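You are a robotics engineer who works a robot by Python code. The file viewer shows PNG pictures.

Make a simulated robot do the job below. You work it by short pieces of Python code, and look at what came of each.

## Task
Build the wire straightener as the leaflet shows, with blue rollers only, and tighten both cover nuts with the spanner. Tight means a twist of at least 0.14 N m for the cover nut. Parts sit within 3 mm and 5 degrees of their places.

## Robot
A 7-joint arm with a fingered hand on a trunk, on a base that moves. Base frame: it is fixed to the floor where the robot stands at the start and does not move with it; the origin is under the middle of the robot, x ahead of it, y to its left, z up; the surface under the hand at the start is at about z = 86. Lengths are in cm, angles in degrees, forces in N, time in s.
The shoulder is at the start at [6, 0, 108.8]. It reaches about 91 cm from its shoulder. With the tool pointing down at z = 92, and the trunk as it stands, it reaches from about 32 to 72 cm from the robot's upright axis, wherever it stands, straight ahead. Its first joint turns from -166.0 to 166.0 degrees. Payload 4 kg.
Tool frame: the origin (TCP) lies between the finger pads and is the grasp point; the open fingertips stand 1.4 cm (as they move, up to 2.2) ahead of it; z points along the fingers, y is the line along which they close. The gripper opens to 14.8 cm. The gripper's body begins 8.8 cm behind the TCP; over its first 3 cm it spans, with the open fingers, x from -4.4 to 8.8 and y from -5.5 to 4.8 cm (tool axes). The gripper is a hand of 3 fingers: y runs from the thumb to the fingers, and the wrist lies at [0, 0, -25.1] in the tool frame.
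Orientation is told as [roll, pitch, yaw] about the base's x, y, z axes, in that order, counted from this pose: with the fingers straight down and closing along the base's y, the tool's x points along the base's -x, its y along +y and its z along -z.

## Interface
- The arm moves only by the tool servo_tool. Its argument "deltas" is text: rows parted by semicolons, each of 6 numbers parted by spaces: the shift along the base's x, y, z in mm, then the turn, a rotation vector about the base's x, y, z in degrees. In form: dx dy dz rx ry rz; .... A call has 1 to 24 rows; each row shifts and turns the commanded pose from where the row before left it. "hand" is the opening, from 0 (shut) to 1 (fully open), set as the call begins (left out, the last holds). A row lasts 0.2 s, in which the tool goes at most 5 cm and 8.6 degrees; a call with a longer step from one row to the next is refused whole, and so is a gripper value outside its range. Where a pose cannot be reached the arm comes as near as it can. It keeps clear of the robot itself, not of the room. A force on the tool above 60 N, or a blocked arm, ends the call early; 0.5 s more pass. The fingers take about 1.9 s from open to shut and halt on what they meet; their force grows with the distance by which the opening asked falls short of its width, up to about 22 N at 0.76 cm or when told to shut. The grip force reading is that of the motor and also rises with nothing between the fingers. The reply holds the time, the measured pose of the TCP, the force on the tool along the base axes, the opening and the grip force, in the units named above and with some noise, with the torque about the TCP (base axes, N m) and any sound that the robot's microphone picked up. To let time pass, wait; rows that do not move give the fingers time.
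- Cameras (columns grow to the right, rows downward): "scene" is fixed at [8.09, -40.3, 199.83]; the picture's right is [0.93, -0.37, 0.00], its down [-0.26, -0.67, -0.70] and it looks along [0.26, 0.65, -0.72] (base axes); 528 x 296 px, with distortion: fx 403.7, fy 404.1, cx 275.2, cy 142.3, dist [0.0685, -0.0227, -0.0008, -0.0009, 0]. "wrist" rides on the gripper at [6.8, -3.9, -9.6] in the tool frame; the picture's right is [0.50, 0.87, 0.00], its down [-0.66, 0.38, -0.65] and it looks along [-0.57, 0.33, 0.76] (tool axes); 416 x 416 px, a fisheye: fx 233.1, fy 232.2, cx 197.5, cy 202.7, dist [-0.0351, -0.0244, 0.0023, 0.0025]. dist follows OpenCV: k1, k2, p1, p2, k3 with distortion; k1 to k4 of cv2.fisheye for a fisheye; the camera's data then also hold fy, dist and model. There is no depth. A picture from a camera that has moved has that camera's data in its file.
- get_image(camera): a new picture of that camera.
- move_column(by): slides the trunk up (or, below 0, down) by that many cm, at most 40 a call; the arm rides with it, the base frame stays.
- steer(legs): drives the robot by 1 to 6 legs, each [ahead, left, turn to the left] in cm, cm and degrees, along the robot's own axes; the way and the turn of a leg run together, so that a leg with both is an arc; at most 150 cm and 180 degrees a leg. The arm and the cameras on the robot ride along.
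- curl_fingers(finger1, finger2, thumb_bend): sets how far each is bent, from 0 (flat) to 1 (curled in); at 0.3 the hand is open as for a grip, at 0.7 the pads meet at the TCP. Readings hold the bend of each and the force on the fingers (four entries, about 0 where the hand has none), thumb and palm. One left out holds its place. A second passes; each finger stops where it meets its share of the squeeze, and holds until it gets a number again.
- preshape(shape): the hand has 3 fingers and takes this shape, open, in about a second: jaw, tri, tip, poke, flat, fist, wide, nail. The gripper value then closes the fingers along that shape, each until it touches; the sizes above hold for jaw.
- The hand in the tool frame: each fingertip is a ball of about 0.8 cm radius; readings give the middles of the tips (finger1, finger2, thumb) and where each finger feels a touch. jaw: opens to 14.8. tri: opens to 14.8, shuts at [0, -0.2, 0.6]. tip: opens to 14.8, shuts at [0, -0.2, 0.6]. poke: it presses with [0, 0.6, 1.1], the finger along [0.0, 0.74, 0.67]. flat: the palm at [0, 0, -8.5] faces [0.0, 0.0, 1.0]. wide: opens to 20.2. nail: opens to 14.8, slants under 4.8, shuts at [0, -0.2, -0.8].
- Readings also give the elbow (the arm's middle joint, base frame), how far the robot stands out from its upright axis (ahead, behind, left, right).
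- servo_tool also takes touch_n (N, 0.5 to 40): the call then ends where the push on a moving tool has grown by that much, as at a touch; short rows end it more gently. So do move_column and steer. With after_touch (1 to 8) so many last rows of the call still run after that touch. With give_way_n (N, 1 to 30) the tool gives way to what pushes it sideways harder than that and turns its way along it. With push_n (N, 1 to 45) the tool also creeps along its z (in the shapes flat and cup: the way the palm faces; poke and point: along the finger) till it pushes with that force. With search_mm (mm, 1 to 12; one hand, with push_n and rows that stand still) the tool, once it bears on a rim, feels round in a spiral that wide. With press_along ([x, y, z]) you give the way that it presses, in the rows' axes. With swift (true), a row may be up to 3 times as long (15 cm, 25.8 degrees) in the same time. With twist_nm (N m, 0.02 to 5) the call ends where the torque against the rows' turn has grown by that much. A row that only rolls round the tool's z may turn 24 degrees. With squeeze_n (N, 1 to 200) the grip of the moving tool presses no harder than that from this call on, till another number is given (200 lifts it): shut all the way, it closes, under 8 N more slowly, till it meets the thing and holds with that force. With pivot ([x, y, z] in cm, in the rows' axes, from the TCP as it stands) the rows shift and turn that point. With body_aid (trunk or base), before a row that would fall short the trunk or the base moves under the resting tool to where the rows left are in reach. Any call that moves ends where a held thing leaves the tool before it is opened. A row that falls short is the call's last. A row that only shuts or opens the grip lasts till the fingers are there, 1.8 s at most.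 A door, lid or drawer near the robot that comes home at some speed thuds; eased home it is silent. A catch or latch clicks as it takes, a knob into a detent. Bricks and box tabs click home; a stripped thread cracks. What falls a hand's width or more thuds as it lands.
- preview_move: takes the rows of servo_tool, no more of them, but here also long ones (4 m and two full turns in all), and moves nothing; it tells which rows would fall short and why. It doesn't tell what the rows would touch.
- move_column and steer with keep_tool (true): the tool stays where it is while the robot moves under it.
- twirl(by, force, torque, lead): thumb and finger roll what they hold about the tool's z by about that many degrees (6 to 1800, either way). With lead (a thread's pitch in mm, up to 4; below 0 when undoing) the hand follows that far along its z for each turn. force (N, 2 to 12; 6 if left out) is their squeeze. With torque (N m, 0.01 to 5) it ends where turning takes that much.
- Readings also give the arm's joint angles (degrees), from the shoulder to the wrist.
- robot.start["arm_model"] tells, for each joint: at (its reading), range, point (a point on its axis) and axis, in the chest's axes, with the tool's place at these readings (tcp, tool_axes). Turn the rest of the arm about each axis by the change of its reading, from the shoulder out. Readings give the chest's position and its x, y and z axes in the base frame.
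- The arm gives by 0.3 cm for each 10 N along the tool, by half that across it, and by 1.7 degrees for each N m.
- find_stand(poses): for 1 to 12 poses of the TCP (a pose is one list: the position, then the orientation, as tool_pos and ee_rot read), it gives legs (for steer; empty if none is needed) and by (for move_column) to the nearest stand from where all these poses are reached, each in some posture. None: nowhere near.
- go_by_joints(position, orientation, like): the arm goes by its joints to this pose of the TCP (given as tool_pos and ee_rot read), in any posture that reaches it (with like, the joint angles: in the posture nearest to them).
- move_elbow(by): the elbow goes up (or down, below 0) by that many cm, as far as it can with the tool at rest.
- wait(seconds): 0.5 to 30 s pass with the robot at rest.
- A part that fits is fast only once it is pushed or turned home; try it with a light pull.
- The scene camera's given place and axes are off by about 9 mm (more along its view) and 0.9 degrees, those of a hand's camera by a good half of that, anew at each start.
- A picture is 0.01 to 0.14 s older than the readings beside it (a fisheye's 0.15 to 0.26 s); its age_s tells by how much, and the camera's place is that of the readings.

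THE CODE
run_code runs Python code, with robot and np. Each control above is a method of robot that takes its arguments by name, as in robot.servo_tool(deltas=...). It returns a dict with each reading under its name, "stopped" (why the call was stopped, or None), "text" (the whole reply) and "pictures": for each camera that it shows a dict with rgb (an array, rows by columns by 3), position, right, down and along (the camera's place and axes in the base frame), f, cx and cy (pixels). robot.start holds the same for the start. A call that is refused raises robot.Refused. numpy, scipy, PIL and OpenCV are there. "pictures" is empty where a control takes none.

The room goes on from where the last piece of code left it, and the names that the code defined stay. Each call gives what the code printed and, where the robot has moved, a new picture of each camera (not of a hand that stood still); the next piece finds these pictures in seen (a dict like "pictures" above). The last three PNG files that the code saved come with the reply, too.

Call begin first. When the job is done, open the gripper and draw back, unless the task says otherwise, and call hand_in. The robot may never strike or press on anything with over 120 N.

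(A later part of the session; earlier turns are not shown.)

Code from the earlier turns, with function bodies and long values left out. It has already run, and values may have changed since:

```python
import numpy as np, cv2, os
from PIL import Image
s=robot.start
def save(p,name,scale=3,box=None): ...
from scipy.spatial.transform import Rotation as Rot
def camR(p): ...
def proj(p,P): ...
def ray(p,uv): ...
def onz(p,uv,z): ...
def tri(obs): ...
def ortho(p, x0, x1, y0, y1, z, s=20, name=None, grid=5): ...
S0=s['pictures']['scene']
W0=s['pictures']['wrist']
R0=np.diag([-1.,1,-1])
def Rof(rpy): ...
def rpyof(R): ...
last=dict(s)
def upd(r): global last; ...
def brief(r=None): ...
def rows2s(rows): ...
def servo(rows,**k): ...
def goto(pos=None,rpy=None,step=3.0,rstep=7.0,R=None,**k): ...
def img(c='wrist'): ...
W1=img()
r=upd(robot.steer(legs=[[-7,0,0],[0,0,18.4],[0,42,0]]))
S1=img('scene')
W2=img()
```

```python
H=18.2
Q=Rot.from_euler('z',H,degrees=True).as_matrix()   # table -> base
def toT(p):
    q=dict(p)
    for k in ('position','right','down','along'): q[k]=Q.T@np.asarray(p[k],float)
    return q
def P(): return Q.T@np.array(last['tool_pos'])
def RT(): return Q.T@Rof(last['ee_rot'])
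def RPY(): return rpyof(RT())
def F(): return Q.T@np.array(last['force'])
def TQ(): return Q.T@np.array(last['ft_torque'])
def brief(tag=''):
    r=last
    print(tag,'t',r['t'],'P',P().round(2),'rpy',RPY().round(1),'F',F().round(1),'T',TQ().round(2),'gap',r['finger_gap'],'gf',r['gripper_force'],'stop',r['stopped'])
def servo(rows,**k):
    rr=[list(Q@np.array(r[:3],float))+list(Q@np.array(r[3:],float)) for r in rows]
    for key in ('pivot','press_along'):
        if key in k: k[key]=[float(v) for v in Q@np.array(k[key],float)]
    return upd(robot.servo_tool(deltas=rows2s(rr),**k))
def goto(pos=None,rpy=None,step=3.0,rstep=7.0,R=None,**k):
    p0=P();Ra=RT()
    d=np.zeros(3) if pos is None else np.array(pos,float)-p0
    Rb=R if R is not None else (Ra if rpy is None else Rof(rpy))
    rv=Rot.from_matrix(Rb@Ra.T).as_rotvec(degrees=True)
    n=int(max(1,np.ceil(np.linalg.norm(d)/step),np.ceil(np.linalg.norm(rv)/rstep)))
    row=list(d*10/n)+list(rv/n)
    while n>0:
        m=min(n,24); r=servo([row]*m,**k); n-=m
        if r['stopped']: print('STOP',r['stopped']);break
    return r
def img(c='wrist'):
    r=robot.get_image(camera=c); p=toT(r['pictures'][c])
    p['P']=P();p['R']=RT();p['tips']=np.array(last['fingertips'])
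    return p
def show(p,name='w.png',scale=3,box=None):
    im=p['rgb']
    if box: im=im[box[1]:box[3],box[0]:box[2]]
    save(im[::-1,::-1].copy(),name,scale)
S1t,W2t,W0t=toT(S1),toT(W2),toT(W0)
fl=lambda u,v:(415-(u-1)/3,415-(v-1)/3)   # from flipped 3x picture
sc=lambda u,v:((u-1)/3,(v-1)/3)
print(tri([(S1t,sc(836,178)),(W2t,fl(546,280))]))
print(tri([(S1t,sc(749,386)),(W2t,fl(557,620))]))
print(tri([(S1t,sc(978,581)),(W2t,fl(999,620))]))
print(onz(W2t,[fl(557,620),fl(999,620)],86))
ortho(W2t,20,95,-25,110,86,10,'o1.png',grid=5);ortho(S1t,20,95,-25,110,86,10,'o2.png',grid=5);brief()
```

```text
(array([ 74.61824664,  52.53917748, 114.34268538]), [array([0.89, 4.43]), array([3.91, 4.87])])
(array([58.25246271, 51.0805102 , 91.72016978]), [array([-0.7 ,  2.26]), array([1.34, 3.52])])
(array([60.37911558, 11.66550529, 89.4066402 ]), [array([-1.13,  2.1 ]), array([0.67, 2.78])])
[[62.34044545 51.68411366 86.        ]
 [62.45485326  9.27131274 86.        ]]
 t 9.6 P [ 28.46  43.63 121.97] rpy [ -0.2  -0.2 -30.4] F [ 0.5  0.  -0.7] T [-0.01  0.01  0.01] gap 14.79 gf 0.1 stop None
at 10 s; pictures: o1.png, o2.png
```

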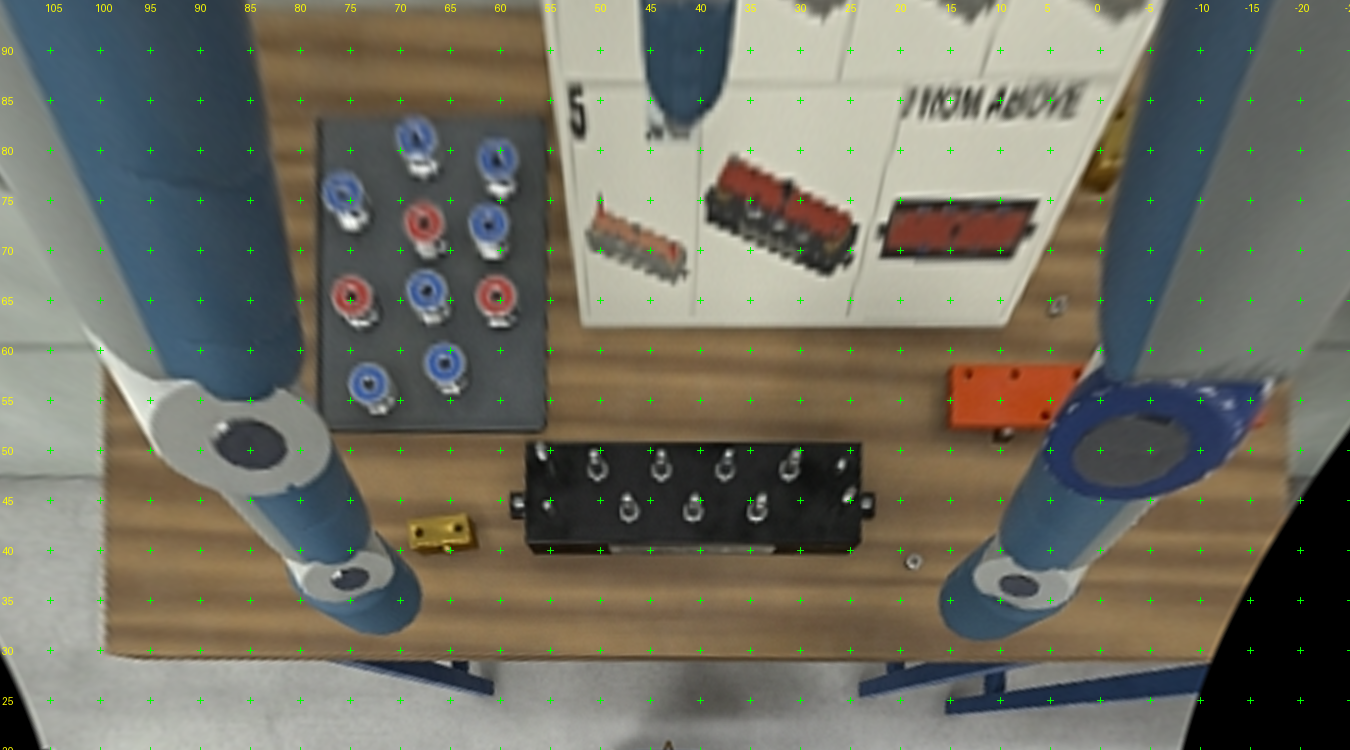

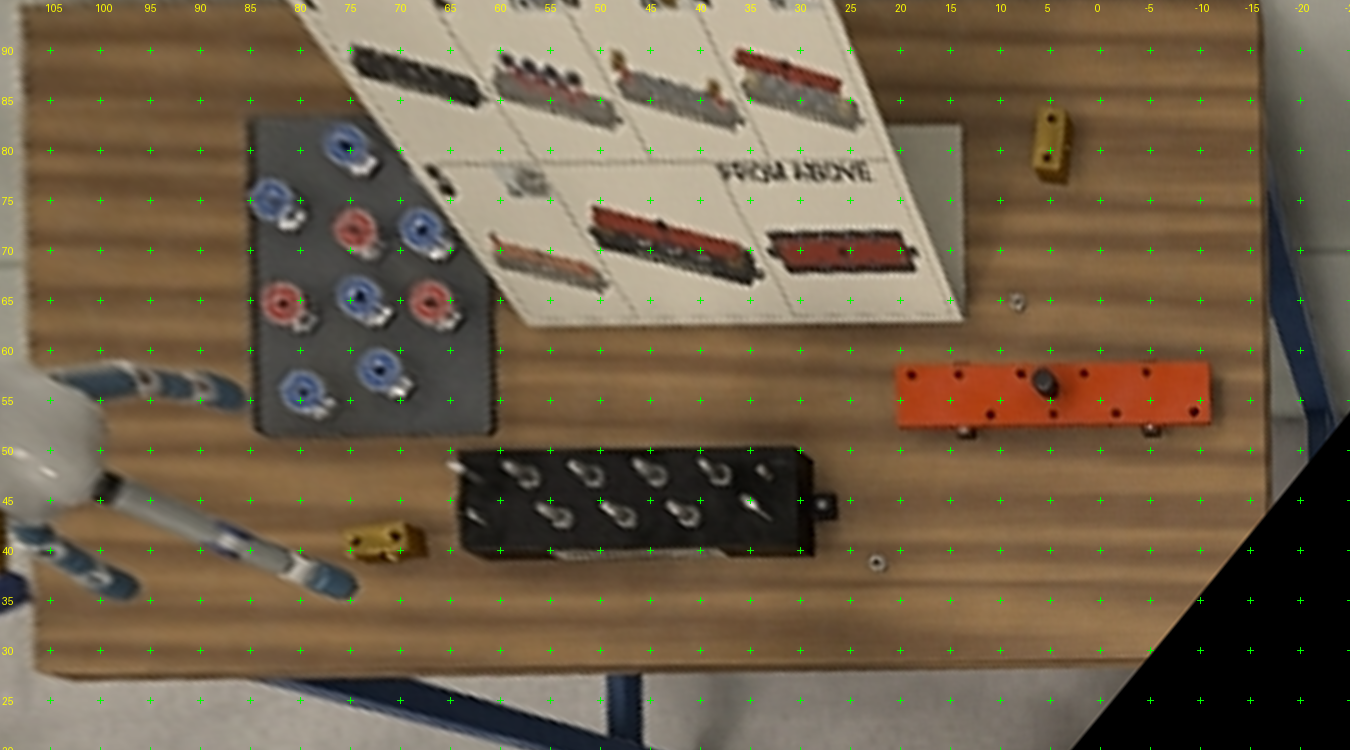

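```python
def Ry(a): return Rot.from_euler('y',a,degrees=True).as_matrix()
def Rx(a): return Rot.from_euler('x',a,degrees=True).as_matrix()
def Rz(a): return Rot.from_euler('z',a,degrees=True).as_matrix()
Rl=Ry(-55)@Rof([0,0,-30])
goto([50,42,116],R=Rl);brief();upd(robot.wait(seconds=0.5));A=img()
goto([50,22,116],R=Rl);brief();upd(robot.wait(seconds=0.5));B=img()
show(A,'a.png');show(B,'b.png');print(last['text'])
```

```text
t 11.6 P [ 49.97  41.96 116.01] rpy [ 35.5 -45.  -44.9] F [0.1 0.3 0.2] T [-0.01 -0.02  0.01] gap 14.79 gf 0.0 stop None
 t 13.9 P [ 50.16  22.14 115.69] rpy [ 35.5 -45.2 -45.3] F [-0.3  0.3 -0.8] T [0.02 0.   0.01] gap 14.79 gf 0.1 stop None
t: 14.4
tool_pos: [40.74, 36.7, 115.69]
ee_rot: [35.5, -45.2, -27.2]
force: [0.6, 0.2, 0.0]
mean force: [0.13, -0.17, -0.18]
ft_torque: [0.01, 0.0, 0.01]
finger_gap: 14.79
gripper_force: 0.0
shape: jaw
bend: [0.3, 0.3, 0.3]
finger forces: [0.0, 0.0, 0.0, 0.0, 0.1, 0.0]
fingertips: [[7.05, 4.12, 0.58], [-7.06, 4.01, 0.62], [0.0, -8.24, 0.62]]
joint angles: [-81.1, -14.1, -107.9, 112.5, 43.5, 19.9, -129.0]
elbow: [-9.42, 32.74, 141.04]
trunk travel left (down, up): [-52.3, 6.7]
robot x, y, heading: [-19.45, 39.2, 18.0]
stands out: [63.1, 34.5, 34.0, 29.5]
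chest position: [-19.87, 39.51, 108.77]
chest axes: [[0.9517, 0.3069, 0.0], [-0.3069, 0.9517, 0.0], [0.0, 0.0, 1.0]]
at 14 s; pictures: scene, wrist, a.png, b.png
```

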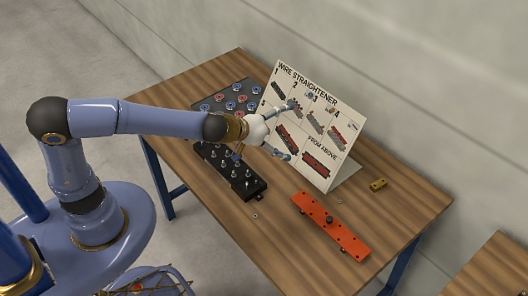

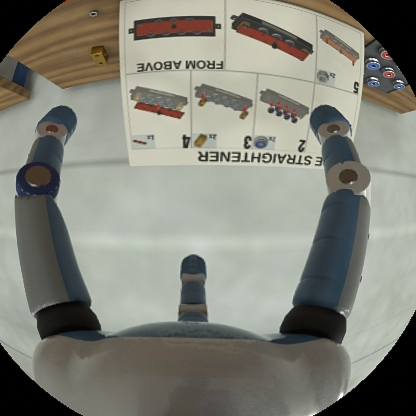

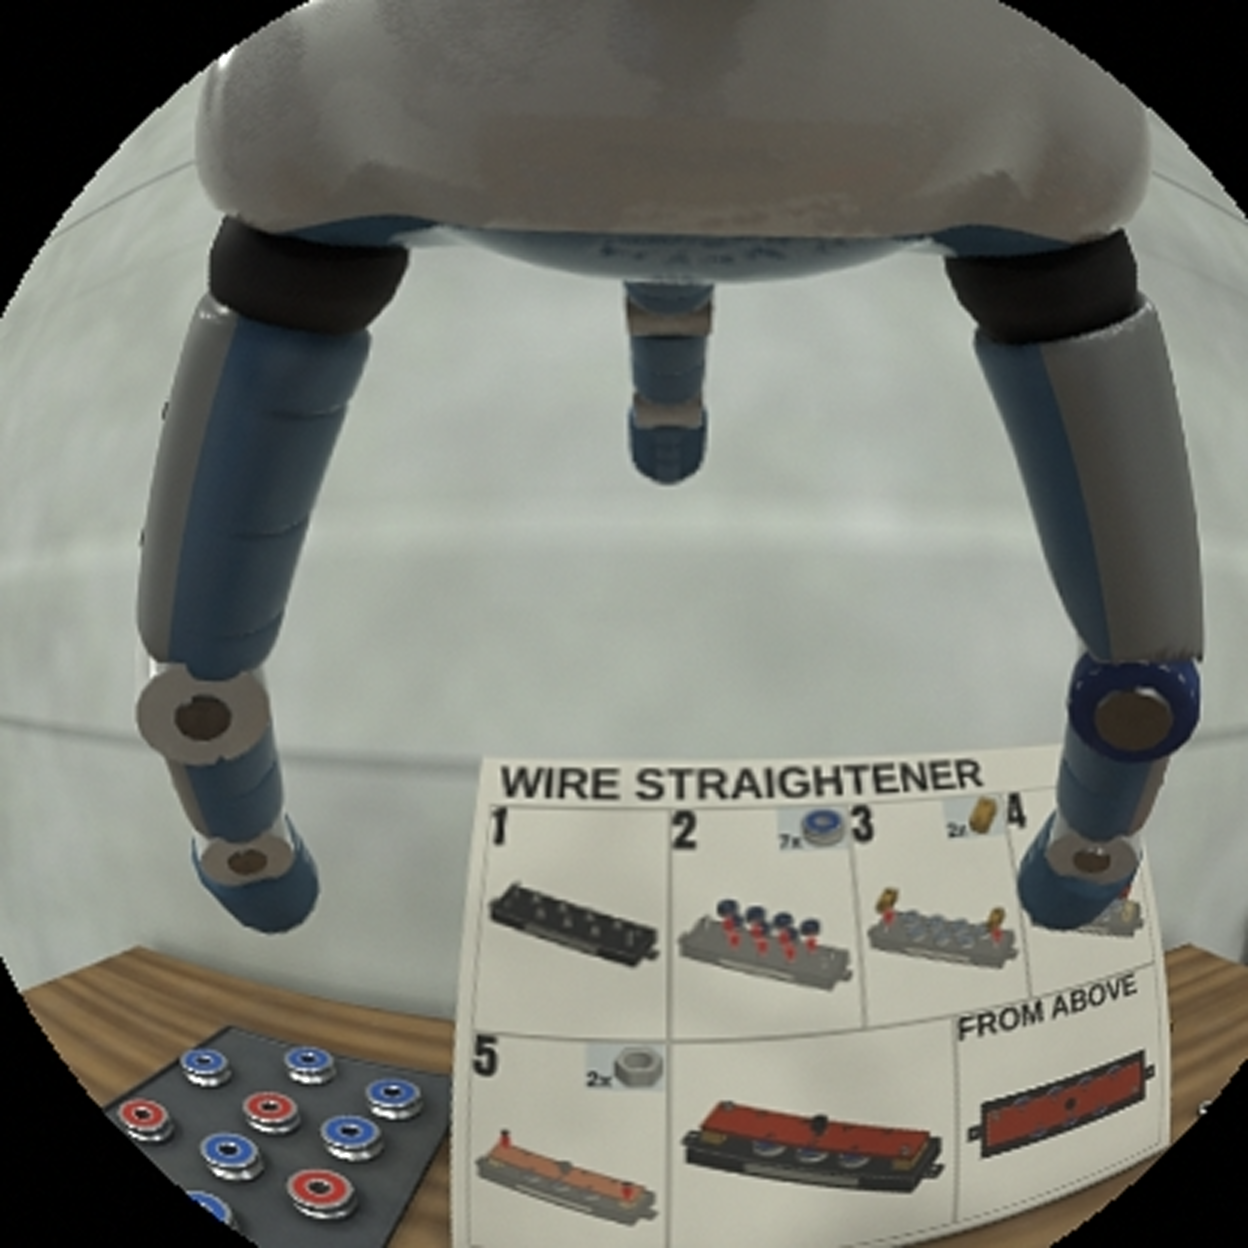

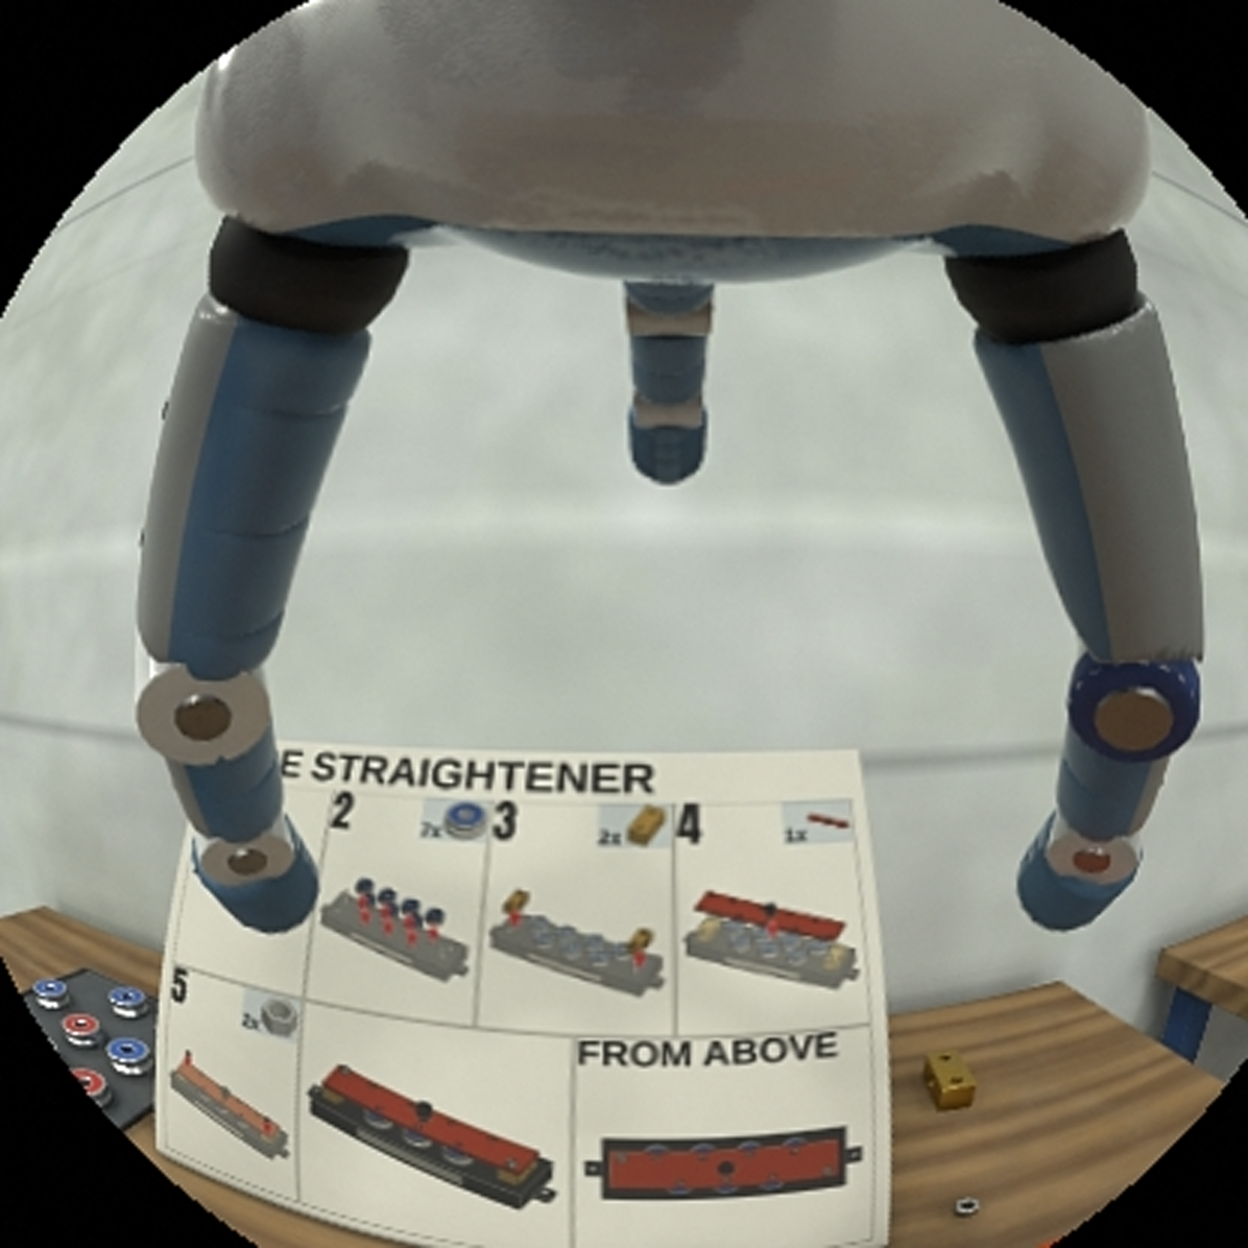

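```python
pts=[]
for a,b in [((669,811),(328,793)),((850,803),(489,800)),((668,1041),(302,1000)),((864,1027),(476,1027)),((953,1013),(573,1035)),((821,1122),(424,1108)),((1071,1104),(726,1168))]:
    X,e=tri([(A,fl(*a)),(B,fl(*b))]);print(X.round(2),e);pts.append(X)
pts=np.array(pts);c=np.polyfit(pts[:,2]-86,pts[:,0],1);print(c,np.degrees(np.arctan(c[0])))
```

```text
[ 75.37  41.17 109.49] [array([-0.02, -0.38]), array([0.02, 0.35])]
[ 75.2   31.1  109.67] [array([-0.03, -0.4 ]), array([0.04, 0.4 ])]
[69.7  41.27 98.17] [array([-0.02, -0.15]), array([0.02, 0.14])]
[69.81 31.14 98.17] [array([-0.03, -0.14]), array([0.04, 0.15])]
[69.5  26.13 98.3 ] [array([-0.05, -0.28]), array([0.05, 0.31])]
[67.02 33.67 93.95] [array([-0.02,  0.27]), array([ 0.06, -0.26])]
[65.68 18.73 91.83] [array([-0.02,  0.19]), array([ 0.06, -0.22])]
[ 0.52799648 62.96715868] 27.833896354145754
at 14 s; pictures: none, as the robot has not moved
```

```python
al=np.radians(27.8);Lup=np.array([np.sin(al),0,np.cos(al)]);Ln=np.array([-np.cos(al),0,np.sin(al)]);L0=np.array([63.0,0,86])
def Lp(v,h): return L0+np.array([0,v,0])+h*Lup
CAMT=np.array([6.8,-3.9,-9.6])
def leaf(ps,v0,v1,h0,h1,s=80,name=None):
    vs=v1-(np.arange(int((v1-v0)*s))+.5)/s;hs=h1-(np.arange(int((h1-h0)*s))+.5)/s
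    Hh,V=np.meshgrid(hs,vs,indexing='ij')
    X=L0+V[...,None]*np.array([0,1,0])+Hh[...,None]*Lup
    acc=0
    for p in ps:
        uv=proj(p,X).astype(np.float32)
        acc=acc+cv2.remap(p['rgb'],uv[...,0],uv[...,1],cv2.INTER_LANCZOS4).astype(float)
    im=np.clip(acc/len(ps),0,255).astype(np.uint8)
    if name: Image.fromarray(im).save(name)
    return im
Rl=Ry(-62)@Rof([0,0,-30])
def lookleaf(v,h,d=14.5,n=4):
    cam=Lp(v,h-1.5)+Ln*d
    goto(cam-Rl@CAMT,R=Rl,step=2.5);upd(robot.wait(seconds=0.5));brief()
    return [img() for i in range(n)]
L3=lookleaf(26,19);leaf(L3,20,32,14,27,90,'a.png')
L4=lookleaf(16,19);leaf(L4,10,22,14,27,90,'b.png')
L7=lookleaf(18.5,7.5);leaf(L7,10,27,2,12,90,'c.png');
```

```text
t 17.1 P [ 70.49  25.91 110.7 ] rpy [ 42.9 -49.8 -50.3] F [ 1.  -0.3  1.2] T [-0.01 -0.03  0.01] gap 14.79 gf 0.0 stop None
 t 18.8 P [ 70.44  15.91 110.8 ] rpy [ 43.5 -49.7 -51.3] F [ 0.3 -0.1  0.1] T [-0.01  0.01  0.01] gap 14.79 gf 0.0 stop None
 t 20.8 P [ 65.24  18.43 100.23] rpy [ 42.8 -50.  -50.4] F [0.8 0.1 0.3] T [ 0.01 -0.    0.01] gap 14.79 gf 0.1 stop None
at 21 s; pictures: scene, wrist, a.png, b.png, c.png
```

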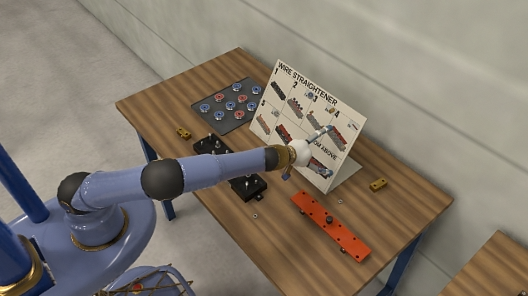

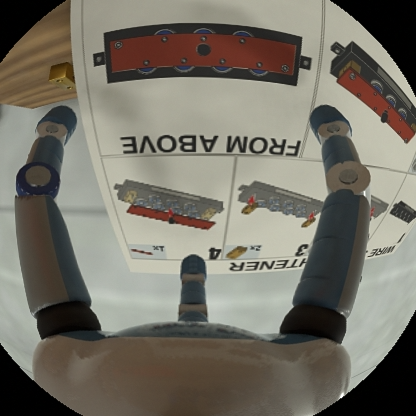

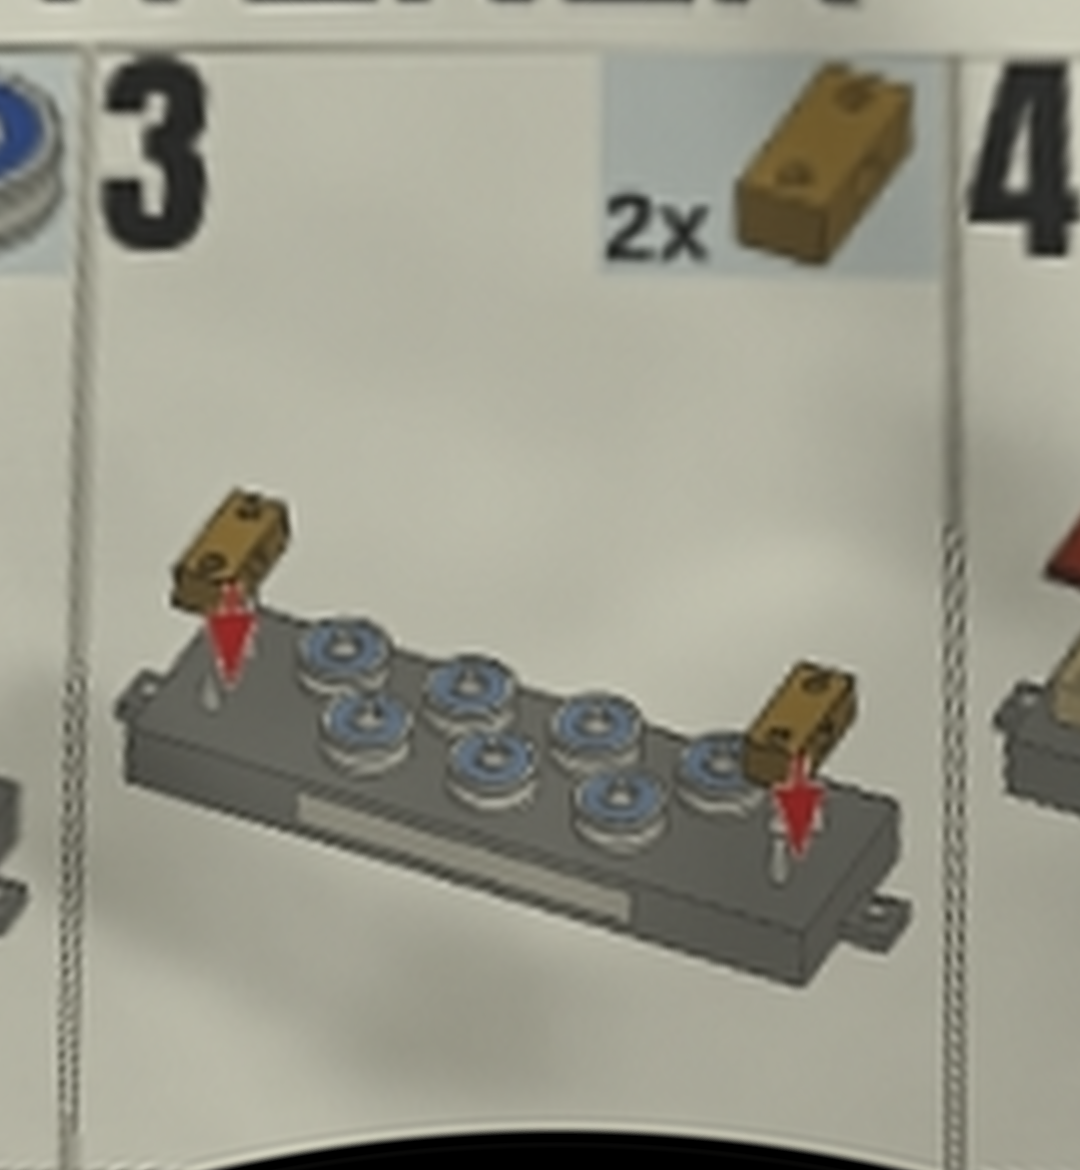

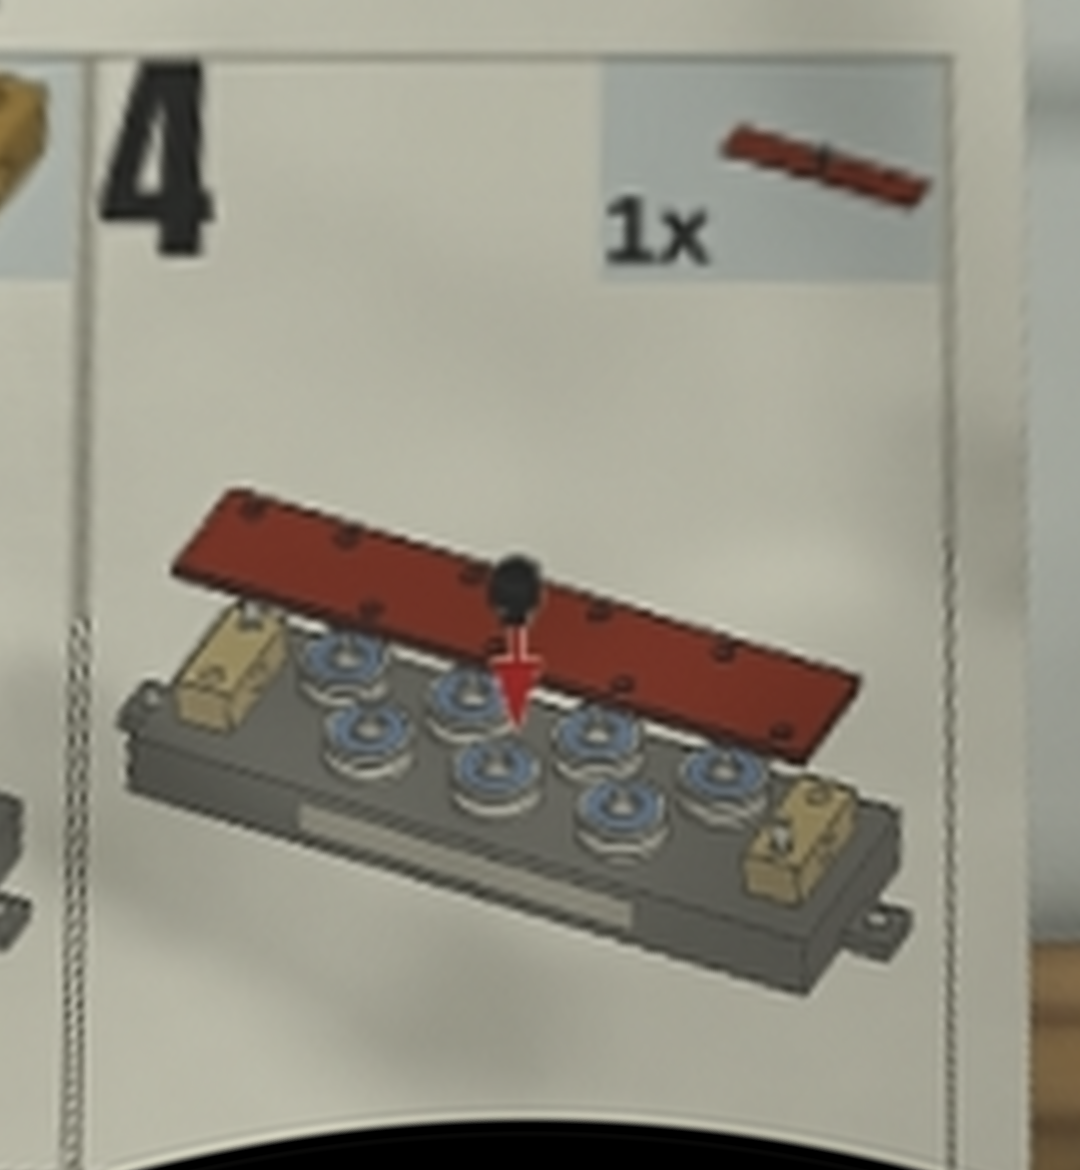

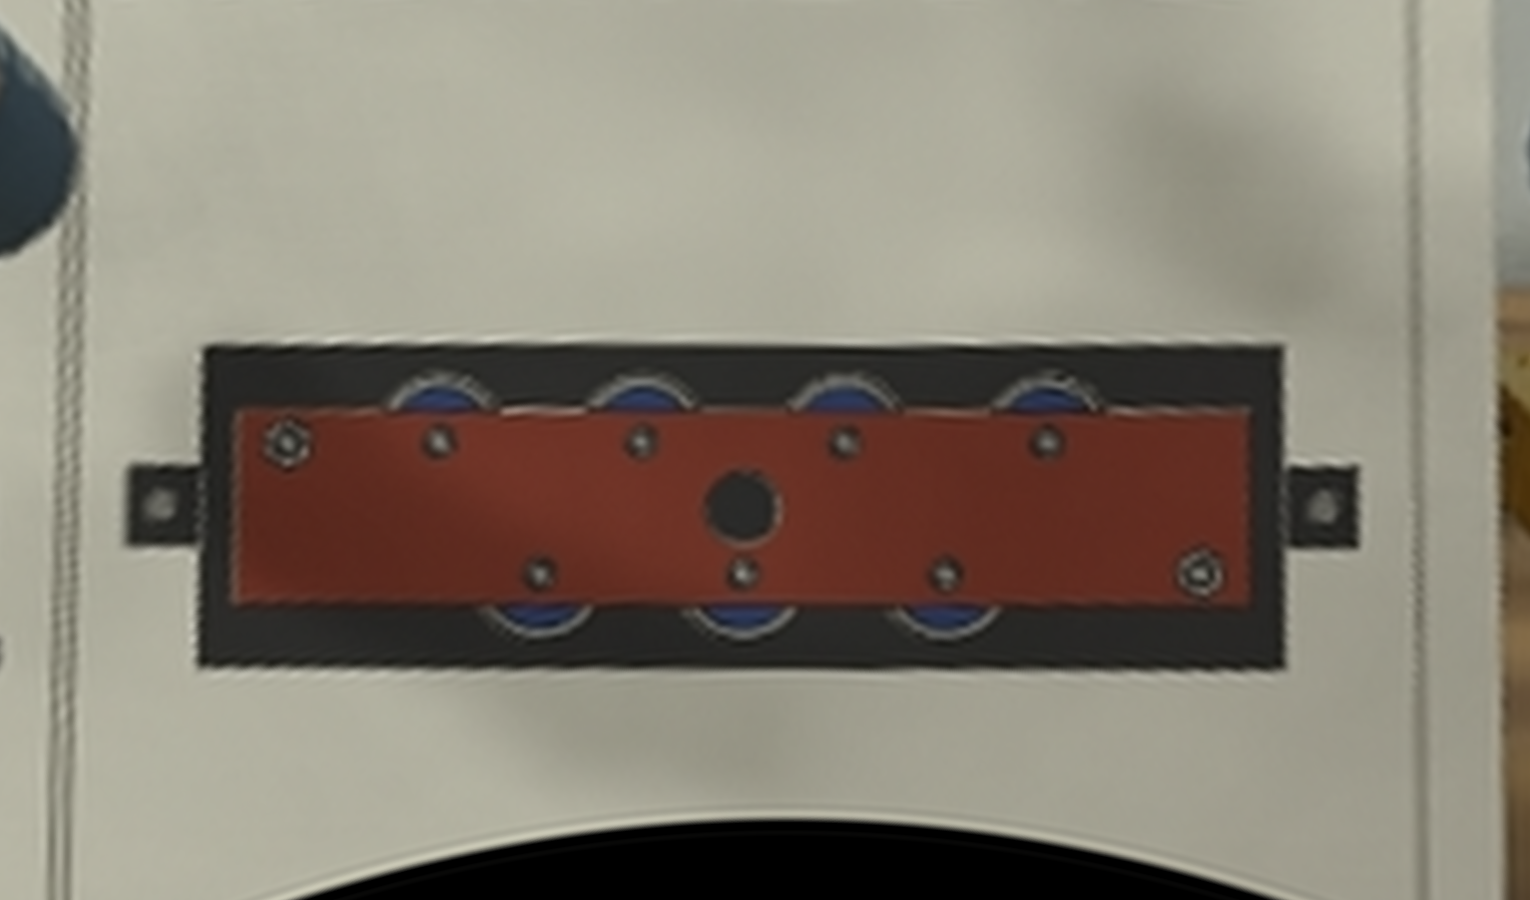

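```python
print(last['text'])
L6=lookleaf(33.5,7.5);leaf(L6,25.5,42,2,12,90,'a.png')
L5=lookleaf(46,8);leaf(L5,40.5,52,2,14.5,90,'b.png')
L2=lookleaf(37,19);leaf(L2,30,52,14,27,65,'c.png');print(last['text'])
```

```text
t: 20.8
tool_pos: [56.22, 37.88, 100.23]
ee_rot: [42.8, -50.0, -32.2]
force: [0.7, 0.3, 0.3]
mean force: [-0.06, 0.09, -0.23]
ft_torque: [0.01, 0.0, 0.01]
finger_gap: 14.79
gripper_force: 0.1
shape: jaw
bend: [0.3, 0.3, 0.3]
finger forces: [0.0, 0.0, 0.0, 0.1, 0.0, 0.0]
fingertips: [[7.05, 4.12, 0.58], [-7.06, 4.01, 0.62], [0.0, -8.24, 0.62]]
joint angles: [-114.6, -54.6, -125.4, 93.5, 11.9, -4.9, -120.2]
elbow: [7.17, 22.09, 126.66]
trunk travel left (down, up): [-52.3, 6.7]
robot x, y, heading: [-19.45, 39.2, 18.0]
stands out: [77.3, 34.5, 34.0, 33.2]
chest position: [-19.86, 39.51, 108.77]
chest axes: [[0.9517, 0.3069, -0.0001], [-0.3069, 0.9517, 0.0001], [0.0001, 0.0, 1.0]]
 t 23.1 P [ 64.91  33.66 100.65] rpy [ 43.7 -50.  -51.1] F [0.8 0.6 0.6] T [ 0.   -0.02  0.  ] gap 14.79 gf 0.0 stop None
 t 25.0 P [ 65.63  45.92 100.93] rpy [ 42.9 -50.  -51.1] F [-0.1 -0.8  0.8] T [ 0.01 -0.    0.  ] gap 14.79 gf 0.1 stop None
 t 27.1 P [ 70.34  36.92 110.67] rpy [ 43.1 -49.8 -50.9] F [-0.2 -0.5 -0.4] T [-0.03 -0.03 -0.01] gap 14.79 gf 0.0 stop None
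t: 27.1
tool_pos: [55.29, 57.04, 110.67]
ee_rot: [43.1, -49.8, -32.7]
force: [0.0, -0.5, -0.4]
mean force: [-0.05, 0.09, -0.1]
ft_torque: [-0.02, -0.04, -0.01]
finger_gap: 14.79
gripper_force: 0.0
shape: jaw
bend: [0.3, 0.3, 0.3]
finger forces: [0.0, 0.0, 0.1, 0.1, 0.0, 0.1]
fingertips: [[7.05, 4.12, 0.58], [-7.06, 4.01, 0.62], [0.0, -8.24, 0.62]]
joint angles: [-139.6, -37.9, -132.2, 91.9, 71.7, -13.3, -155.4]
elbow: [7.65, 35.35, 133.83]
trunk travel left (down, up): [-52.3, 6.7]
robot x, y, heading: [-19.45, 39.2, 18.0]
stands out: [82.4, 34.5, 34.0, 28.2]
chest position: [-19.86, 39.52, 108.79]
chest axes: [[0.9517, 0.3069, -0.0001], [-0.3069, 0.9517, -0.0001], [0.0001, 0.0001, 1.0]]
at 27 s; pictures: scene, wrist, a.png, b.png, c.png
```

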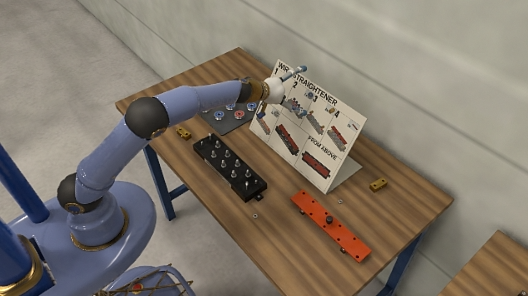

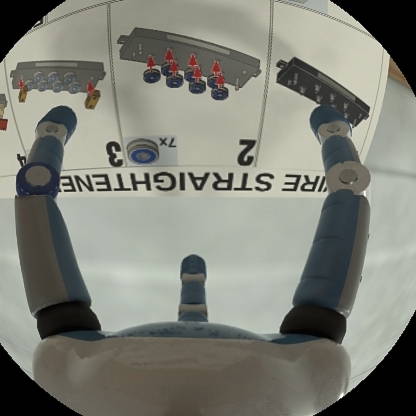

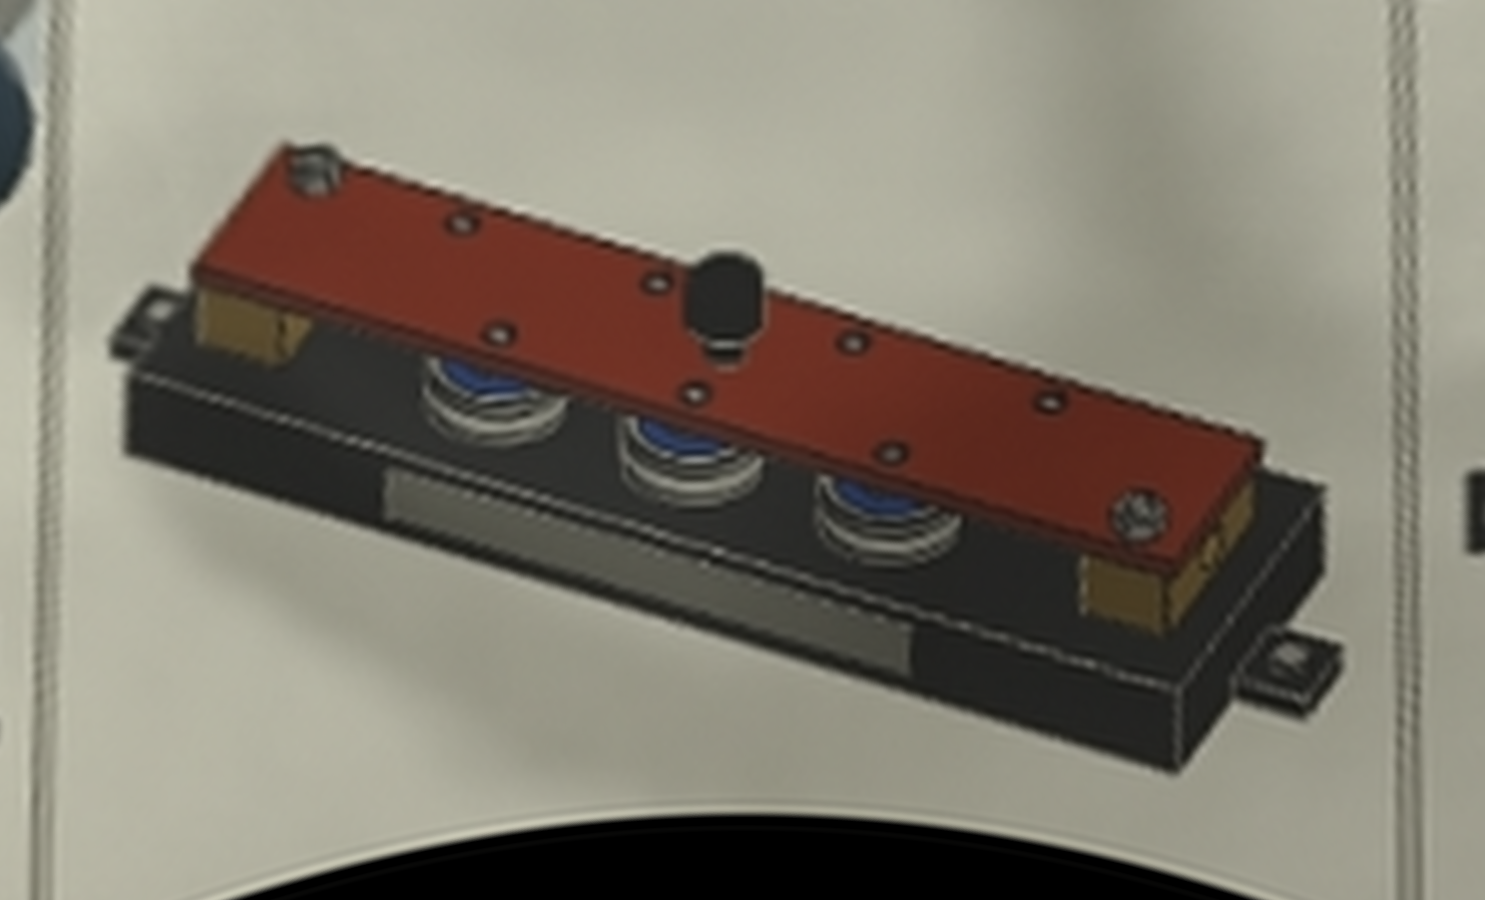

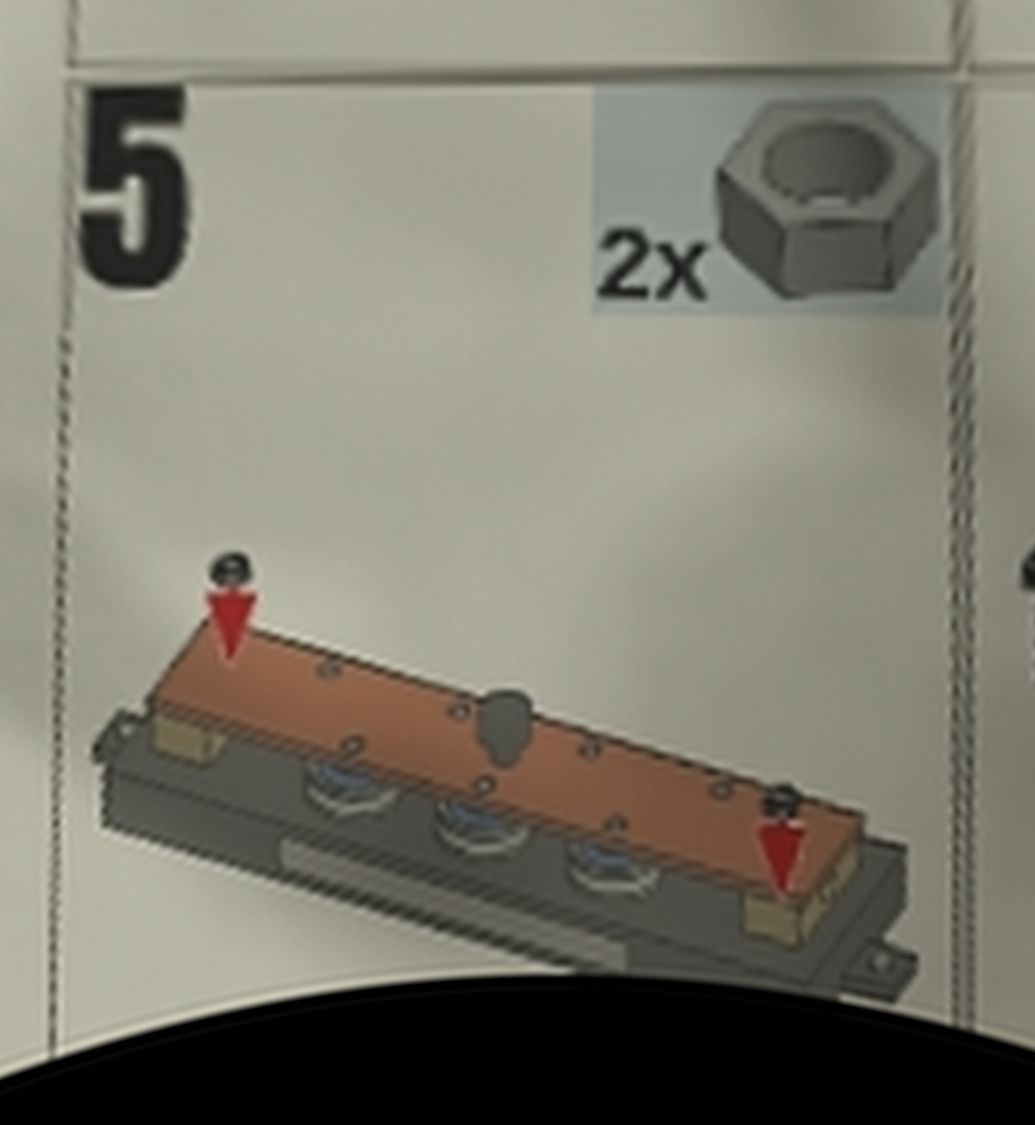

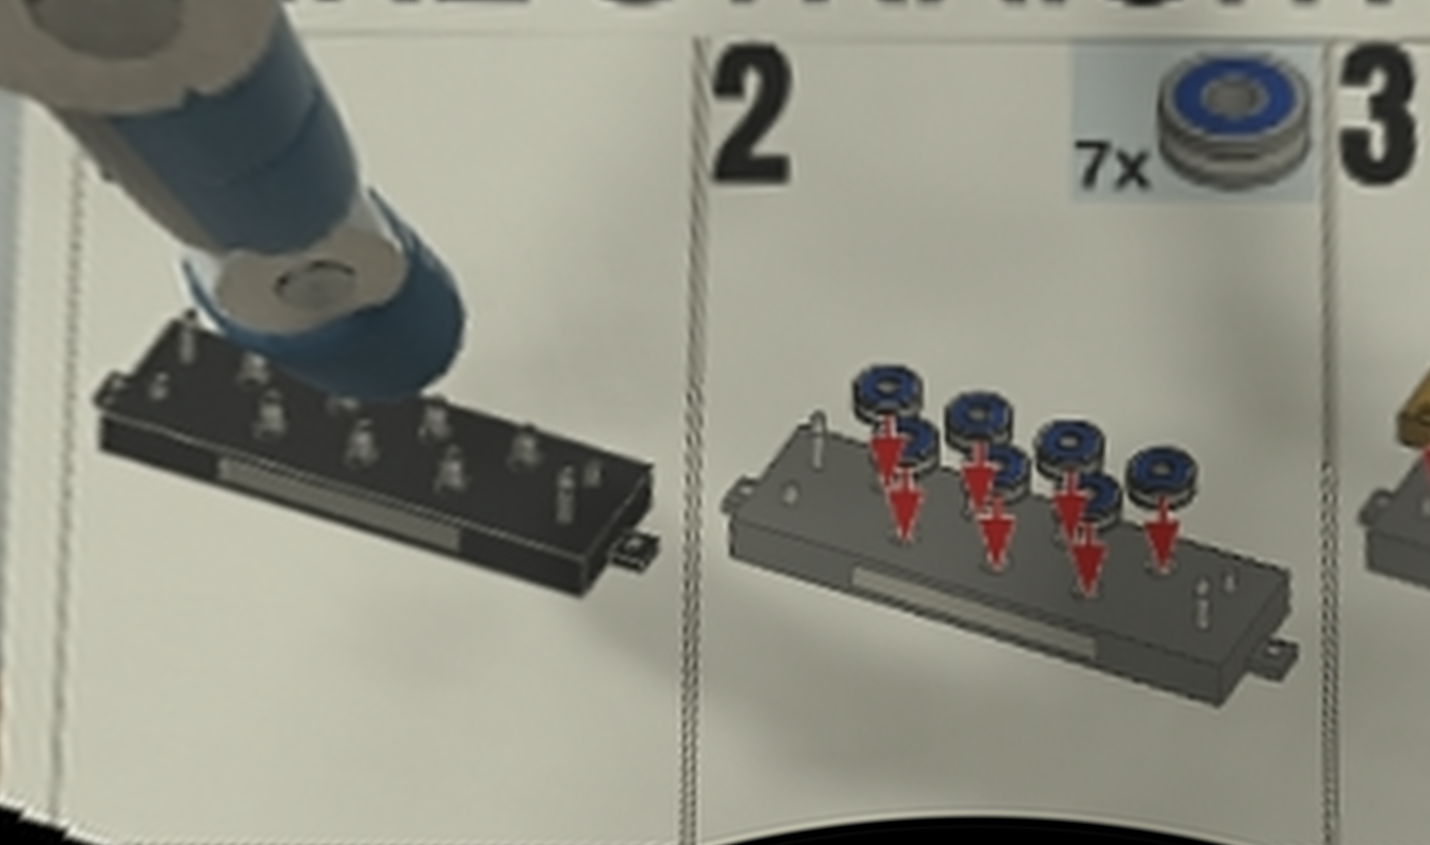

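```python
goto([52,40,122],R=Rl);brief()
def gbj(pos,rpy=None,R=None,like=None):
    R=Rof(rpy) if R is None else R
    k={}
    if like is not None:k['like']=[float(v) for v in like]
    return upd(robot.go_by_joints(position=[float(v) for v in Q@np.array(pos,float)],orientation=[float(v) for v in rpyof(Q@R)],**k))
r=gbj([42,42,124],[0,0,-30],like=[0,5,0,90,0,85,-60]);print(r['text'])
```

```text
t 29.2 P [ 51.92  40.11 122.13] rpy [ 43.5 -49.9 -50.6] F [ 0.1 -0.7  0.1] T [-0.04  0.03  0.  ] gap 14.79 gf 0.0 stop None
t: 32.7
tool_pos: [26.67, 52.8, 123.97]
ee_rot: [-0.1, -0.1, -12.0]
force: [0.5, -0.3, 1.1]
ft_torque: [0.02, 0.02, 0.03]
finger_gap: 14.79
gripper_force: 0.1
shape: jaw
bend: [0.3, 0.3, 0.3]
finger forces: [0.1, 0.0, 0.0, 0.0, 0.0, 0.0]
fingertips: [[7.05, 4.12, 0.58], [-7.06, 4.01, 0.62], [0.0, -8.24, 0.62]]
joint angles: [0.4, 12.9, -2.1, 68.8, 0.4, 98.3, -62.5]
elbow: [-3.49, 44.25, 140.76]
trunk travel left (down, up): [-52.3, 6.7]
robot x, y, heading: [-19.45, 39.2, 18.0]
stands out: [57.6, 34.5, 34.0, 28.2]
chest position: [-19.88, 39.52, 108.78]
chest axes: [[0.9517, 0.3069, 0.0001], [-0.3069, 0.9517, -0.0001], [-0.0001, 0.0, 1.0]]
at 33 s; pictures: scene, wrist
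```

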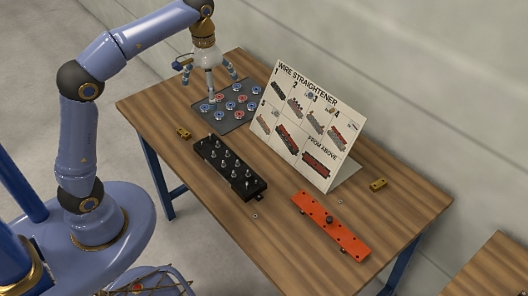

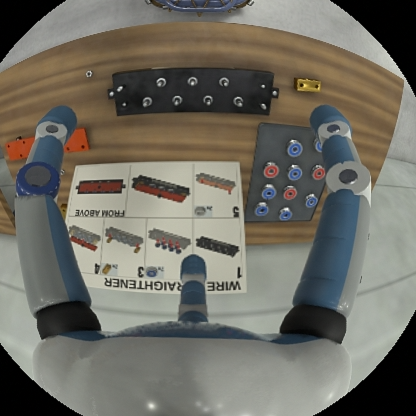

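```python
def preview(pos,R):
    d=np.array(pos,float)-P();rv=Rot.from_matrix(R@RT().T).as_rotvec(degrees=True)
    r=robot.preview_move(deltas=rows2s([list(Q@d*10)+list(Q@rv)]));print(r['text']);return r
Rb=Ry(-40)@Rof([0,0,-135])
preview([78,66,120],Rb)
print(robot.find_stand(poses=[list(Q@np.array([79,67,88.]))+[0,0,-12],list(Q@np.array([46,40,92.]))+[0,0,-12]])['text'])
```

```text
would fall short: row 1 (row 1: the arm is stretched; short by 12.5 cm and 31.0 degrees; no clear posture reaches the last pose from here; it does with the base 20.0 cm ahead and 0.0 to the left; with body_aid the robot looks for a place from which the rows are in reach)
fingertips at the last pose, as now bent (base frame): [[59.0, 91.3, 124.7], [54.9, 79.4, 118.2], [47.9, 91.5, 115.8]]
legs: [[30.0, 22.5, 0.0]]
by: -20.0
at 33 s; pictures: scene, wrist
```

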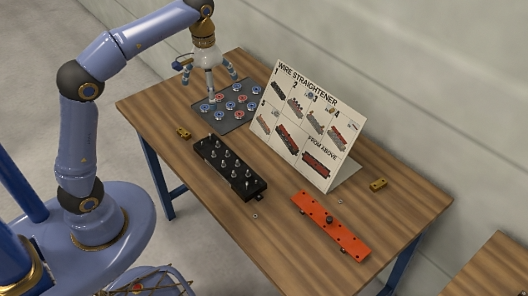

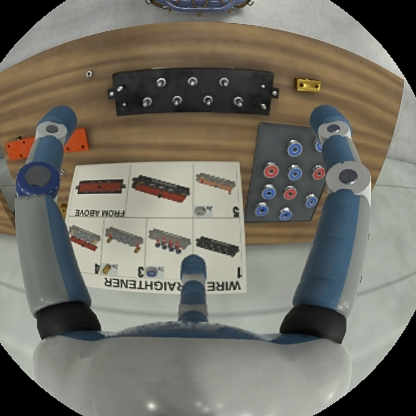

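```python
goto([38,52,118],[0,0,-120]);goto([38,52,118],[0,0,-210]);upd(robot.wait(seconds=0.5));A=img()
goto([38,30,108],[0,0,-210]);upd(robot.wait(seconds=0.5));B=img();show(A,'a.png');show(B,'b.png');brief()
```

```text
t 41.7 P [ 38.02  29.81 108.13] rpy [ 1.000e-01 -2.000e-01  1.498e+02] F [ 0.1 -0.1  0.2] T [ 0.02 -0.02 -0.01] gap 14.79 gf 0.0 stop None
at 42 s; pictures: scene, wrist, a.png, b.png
```

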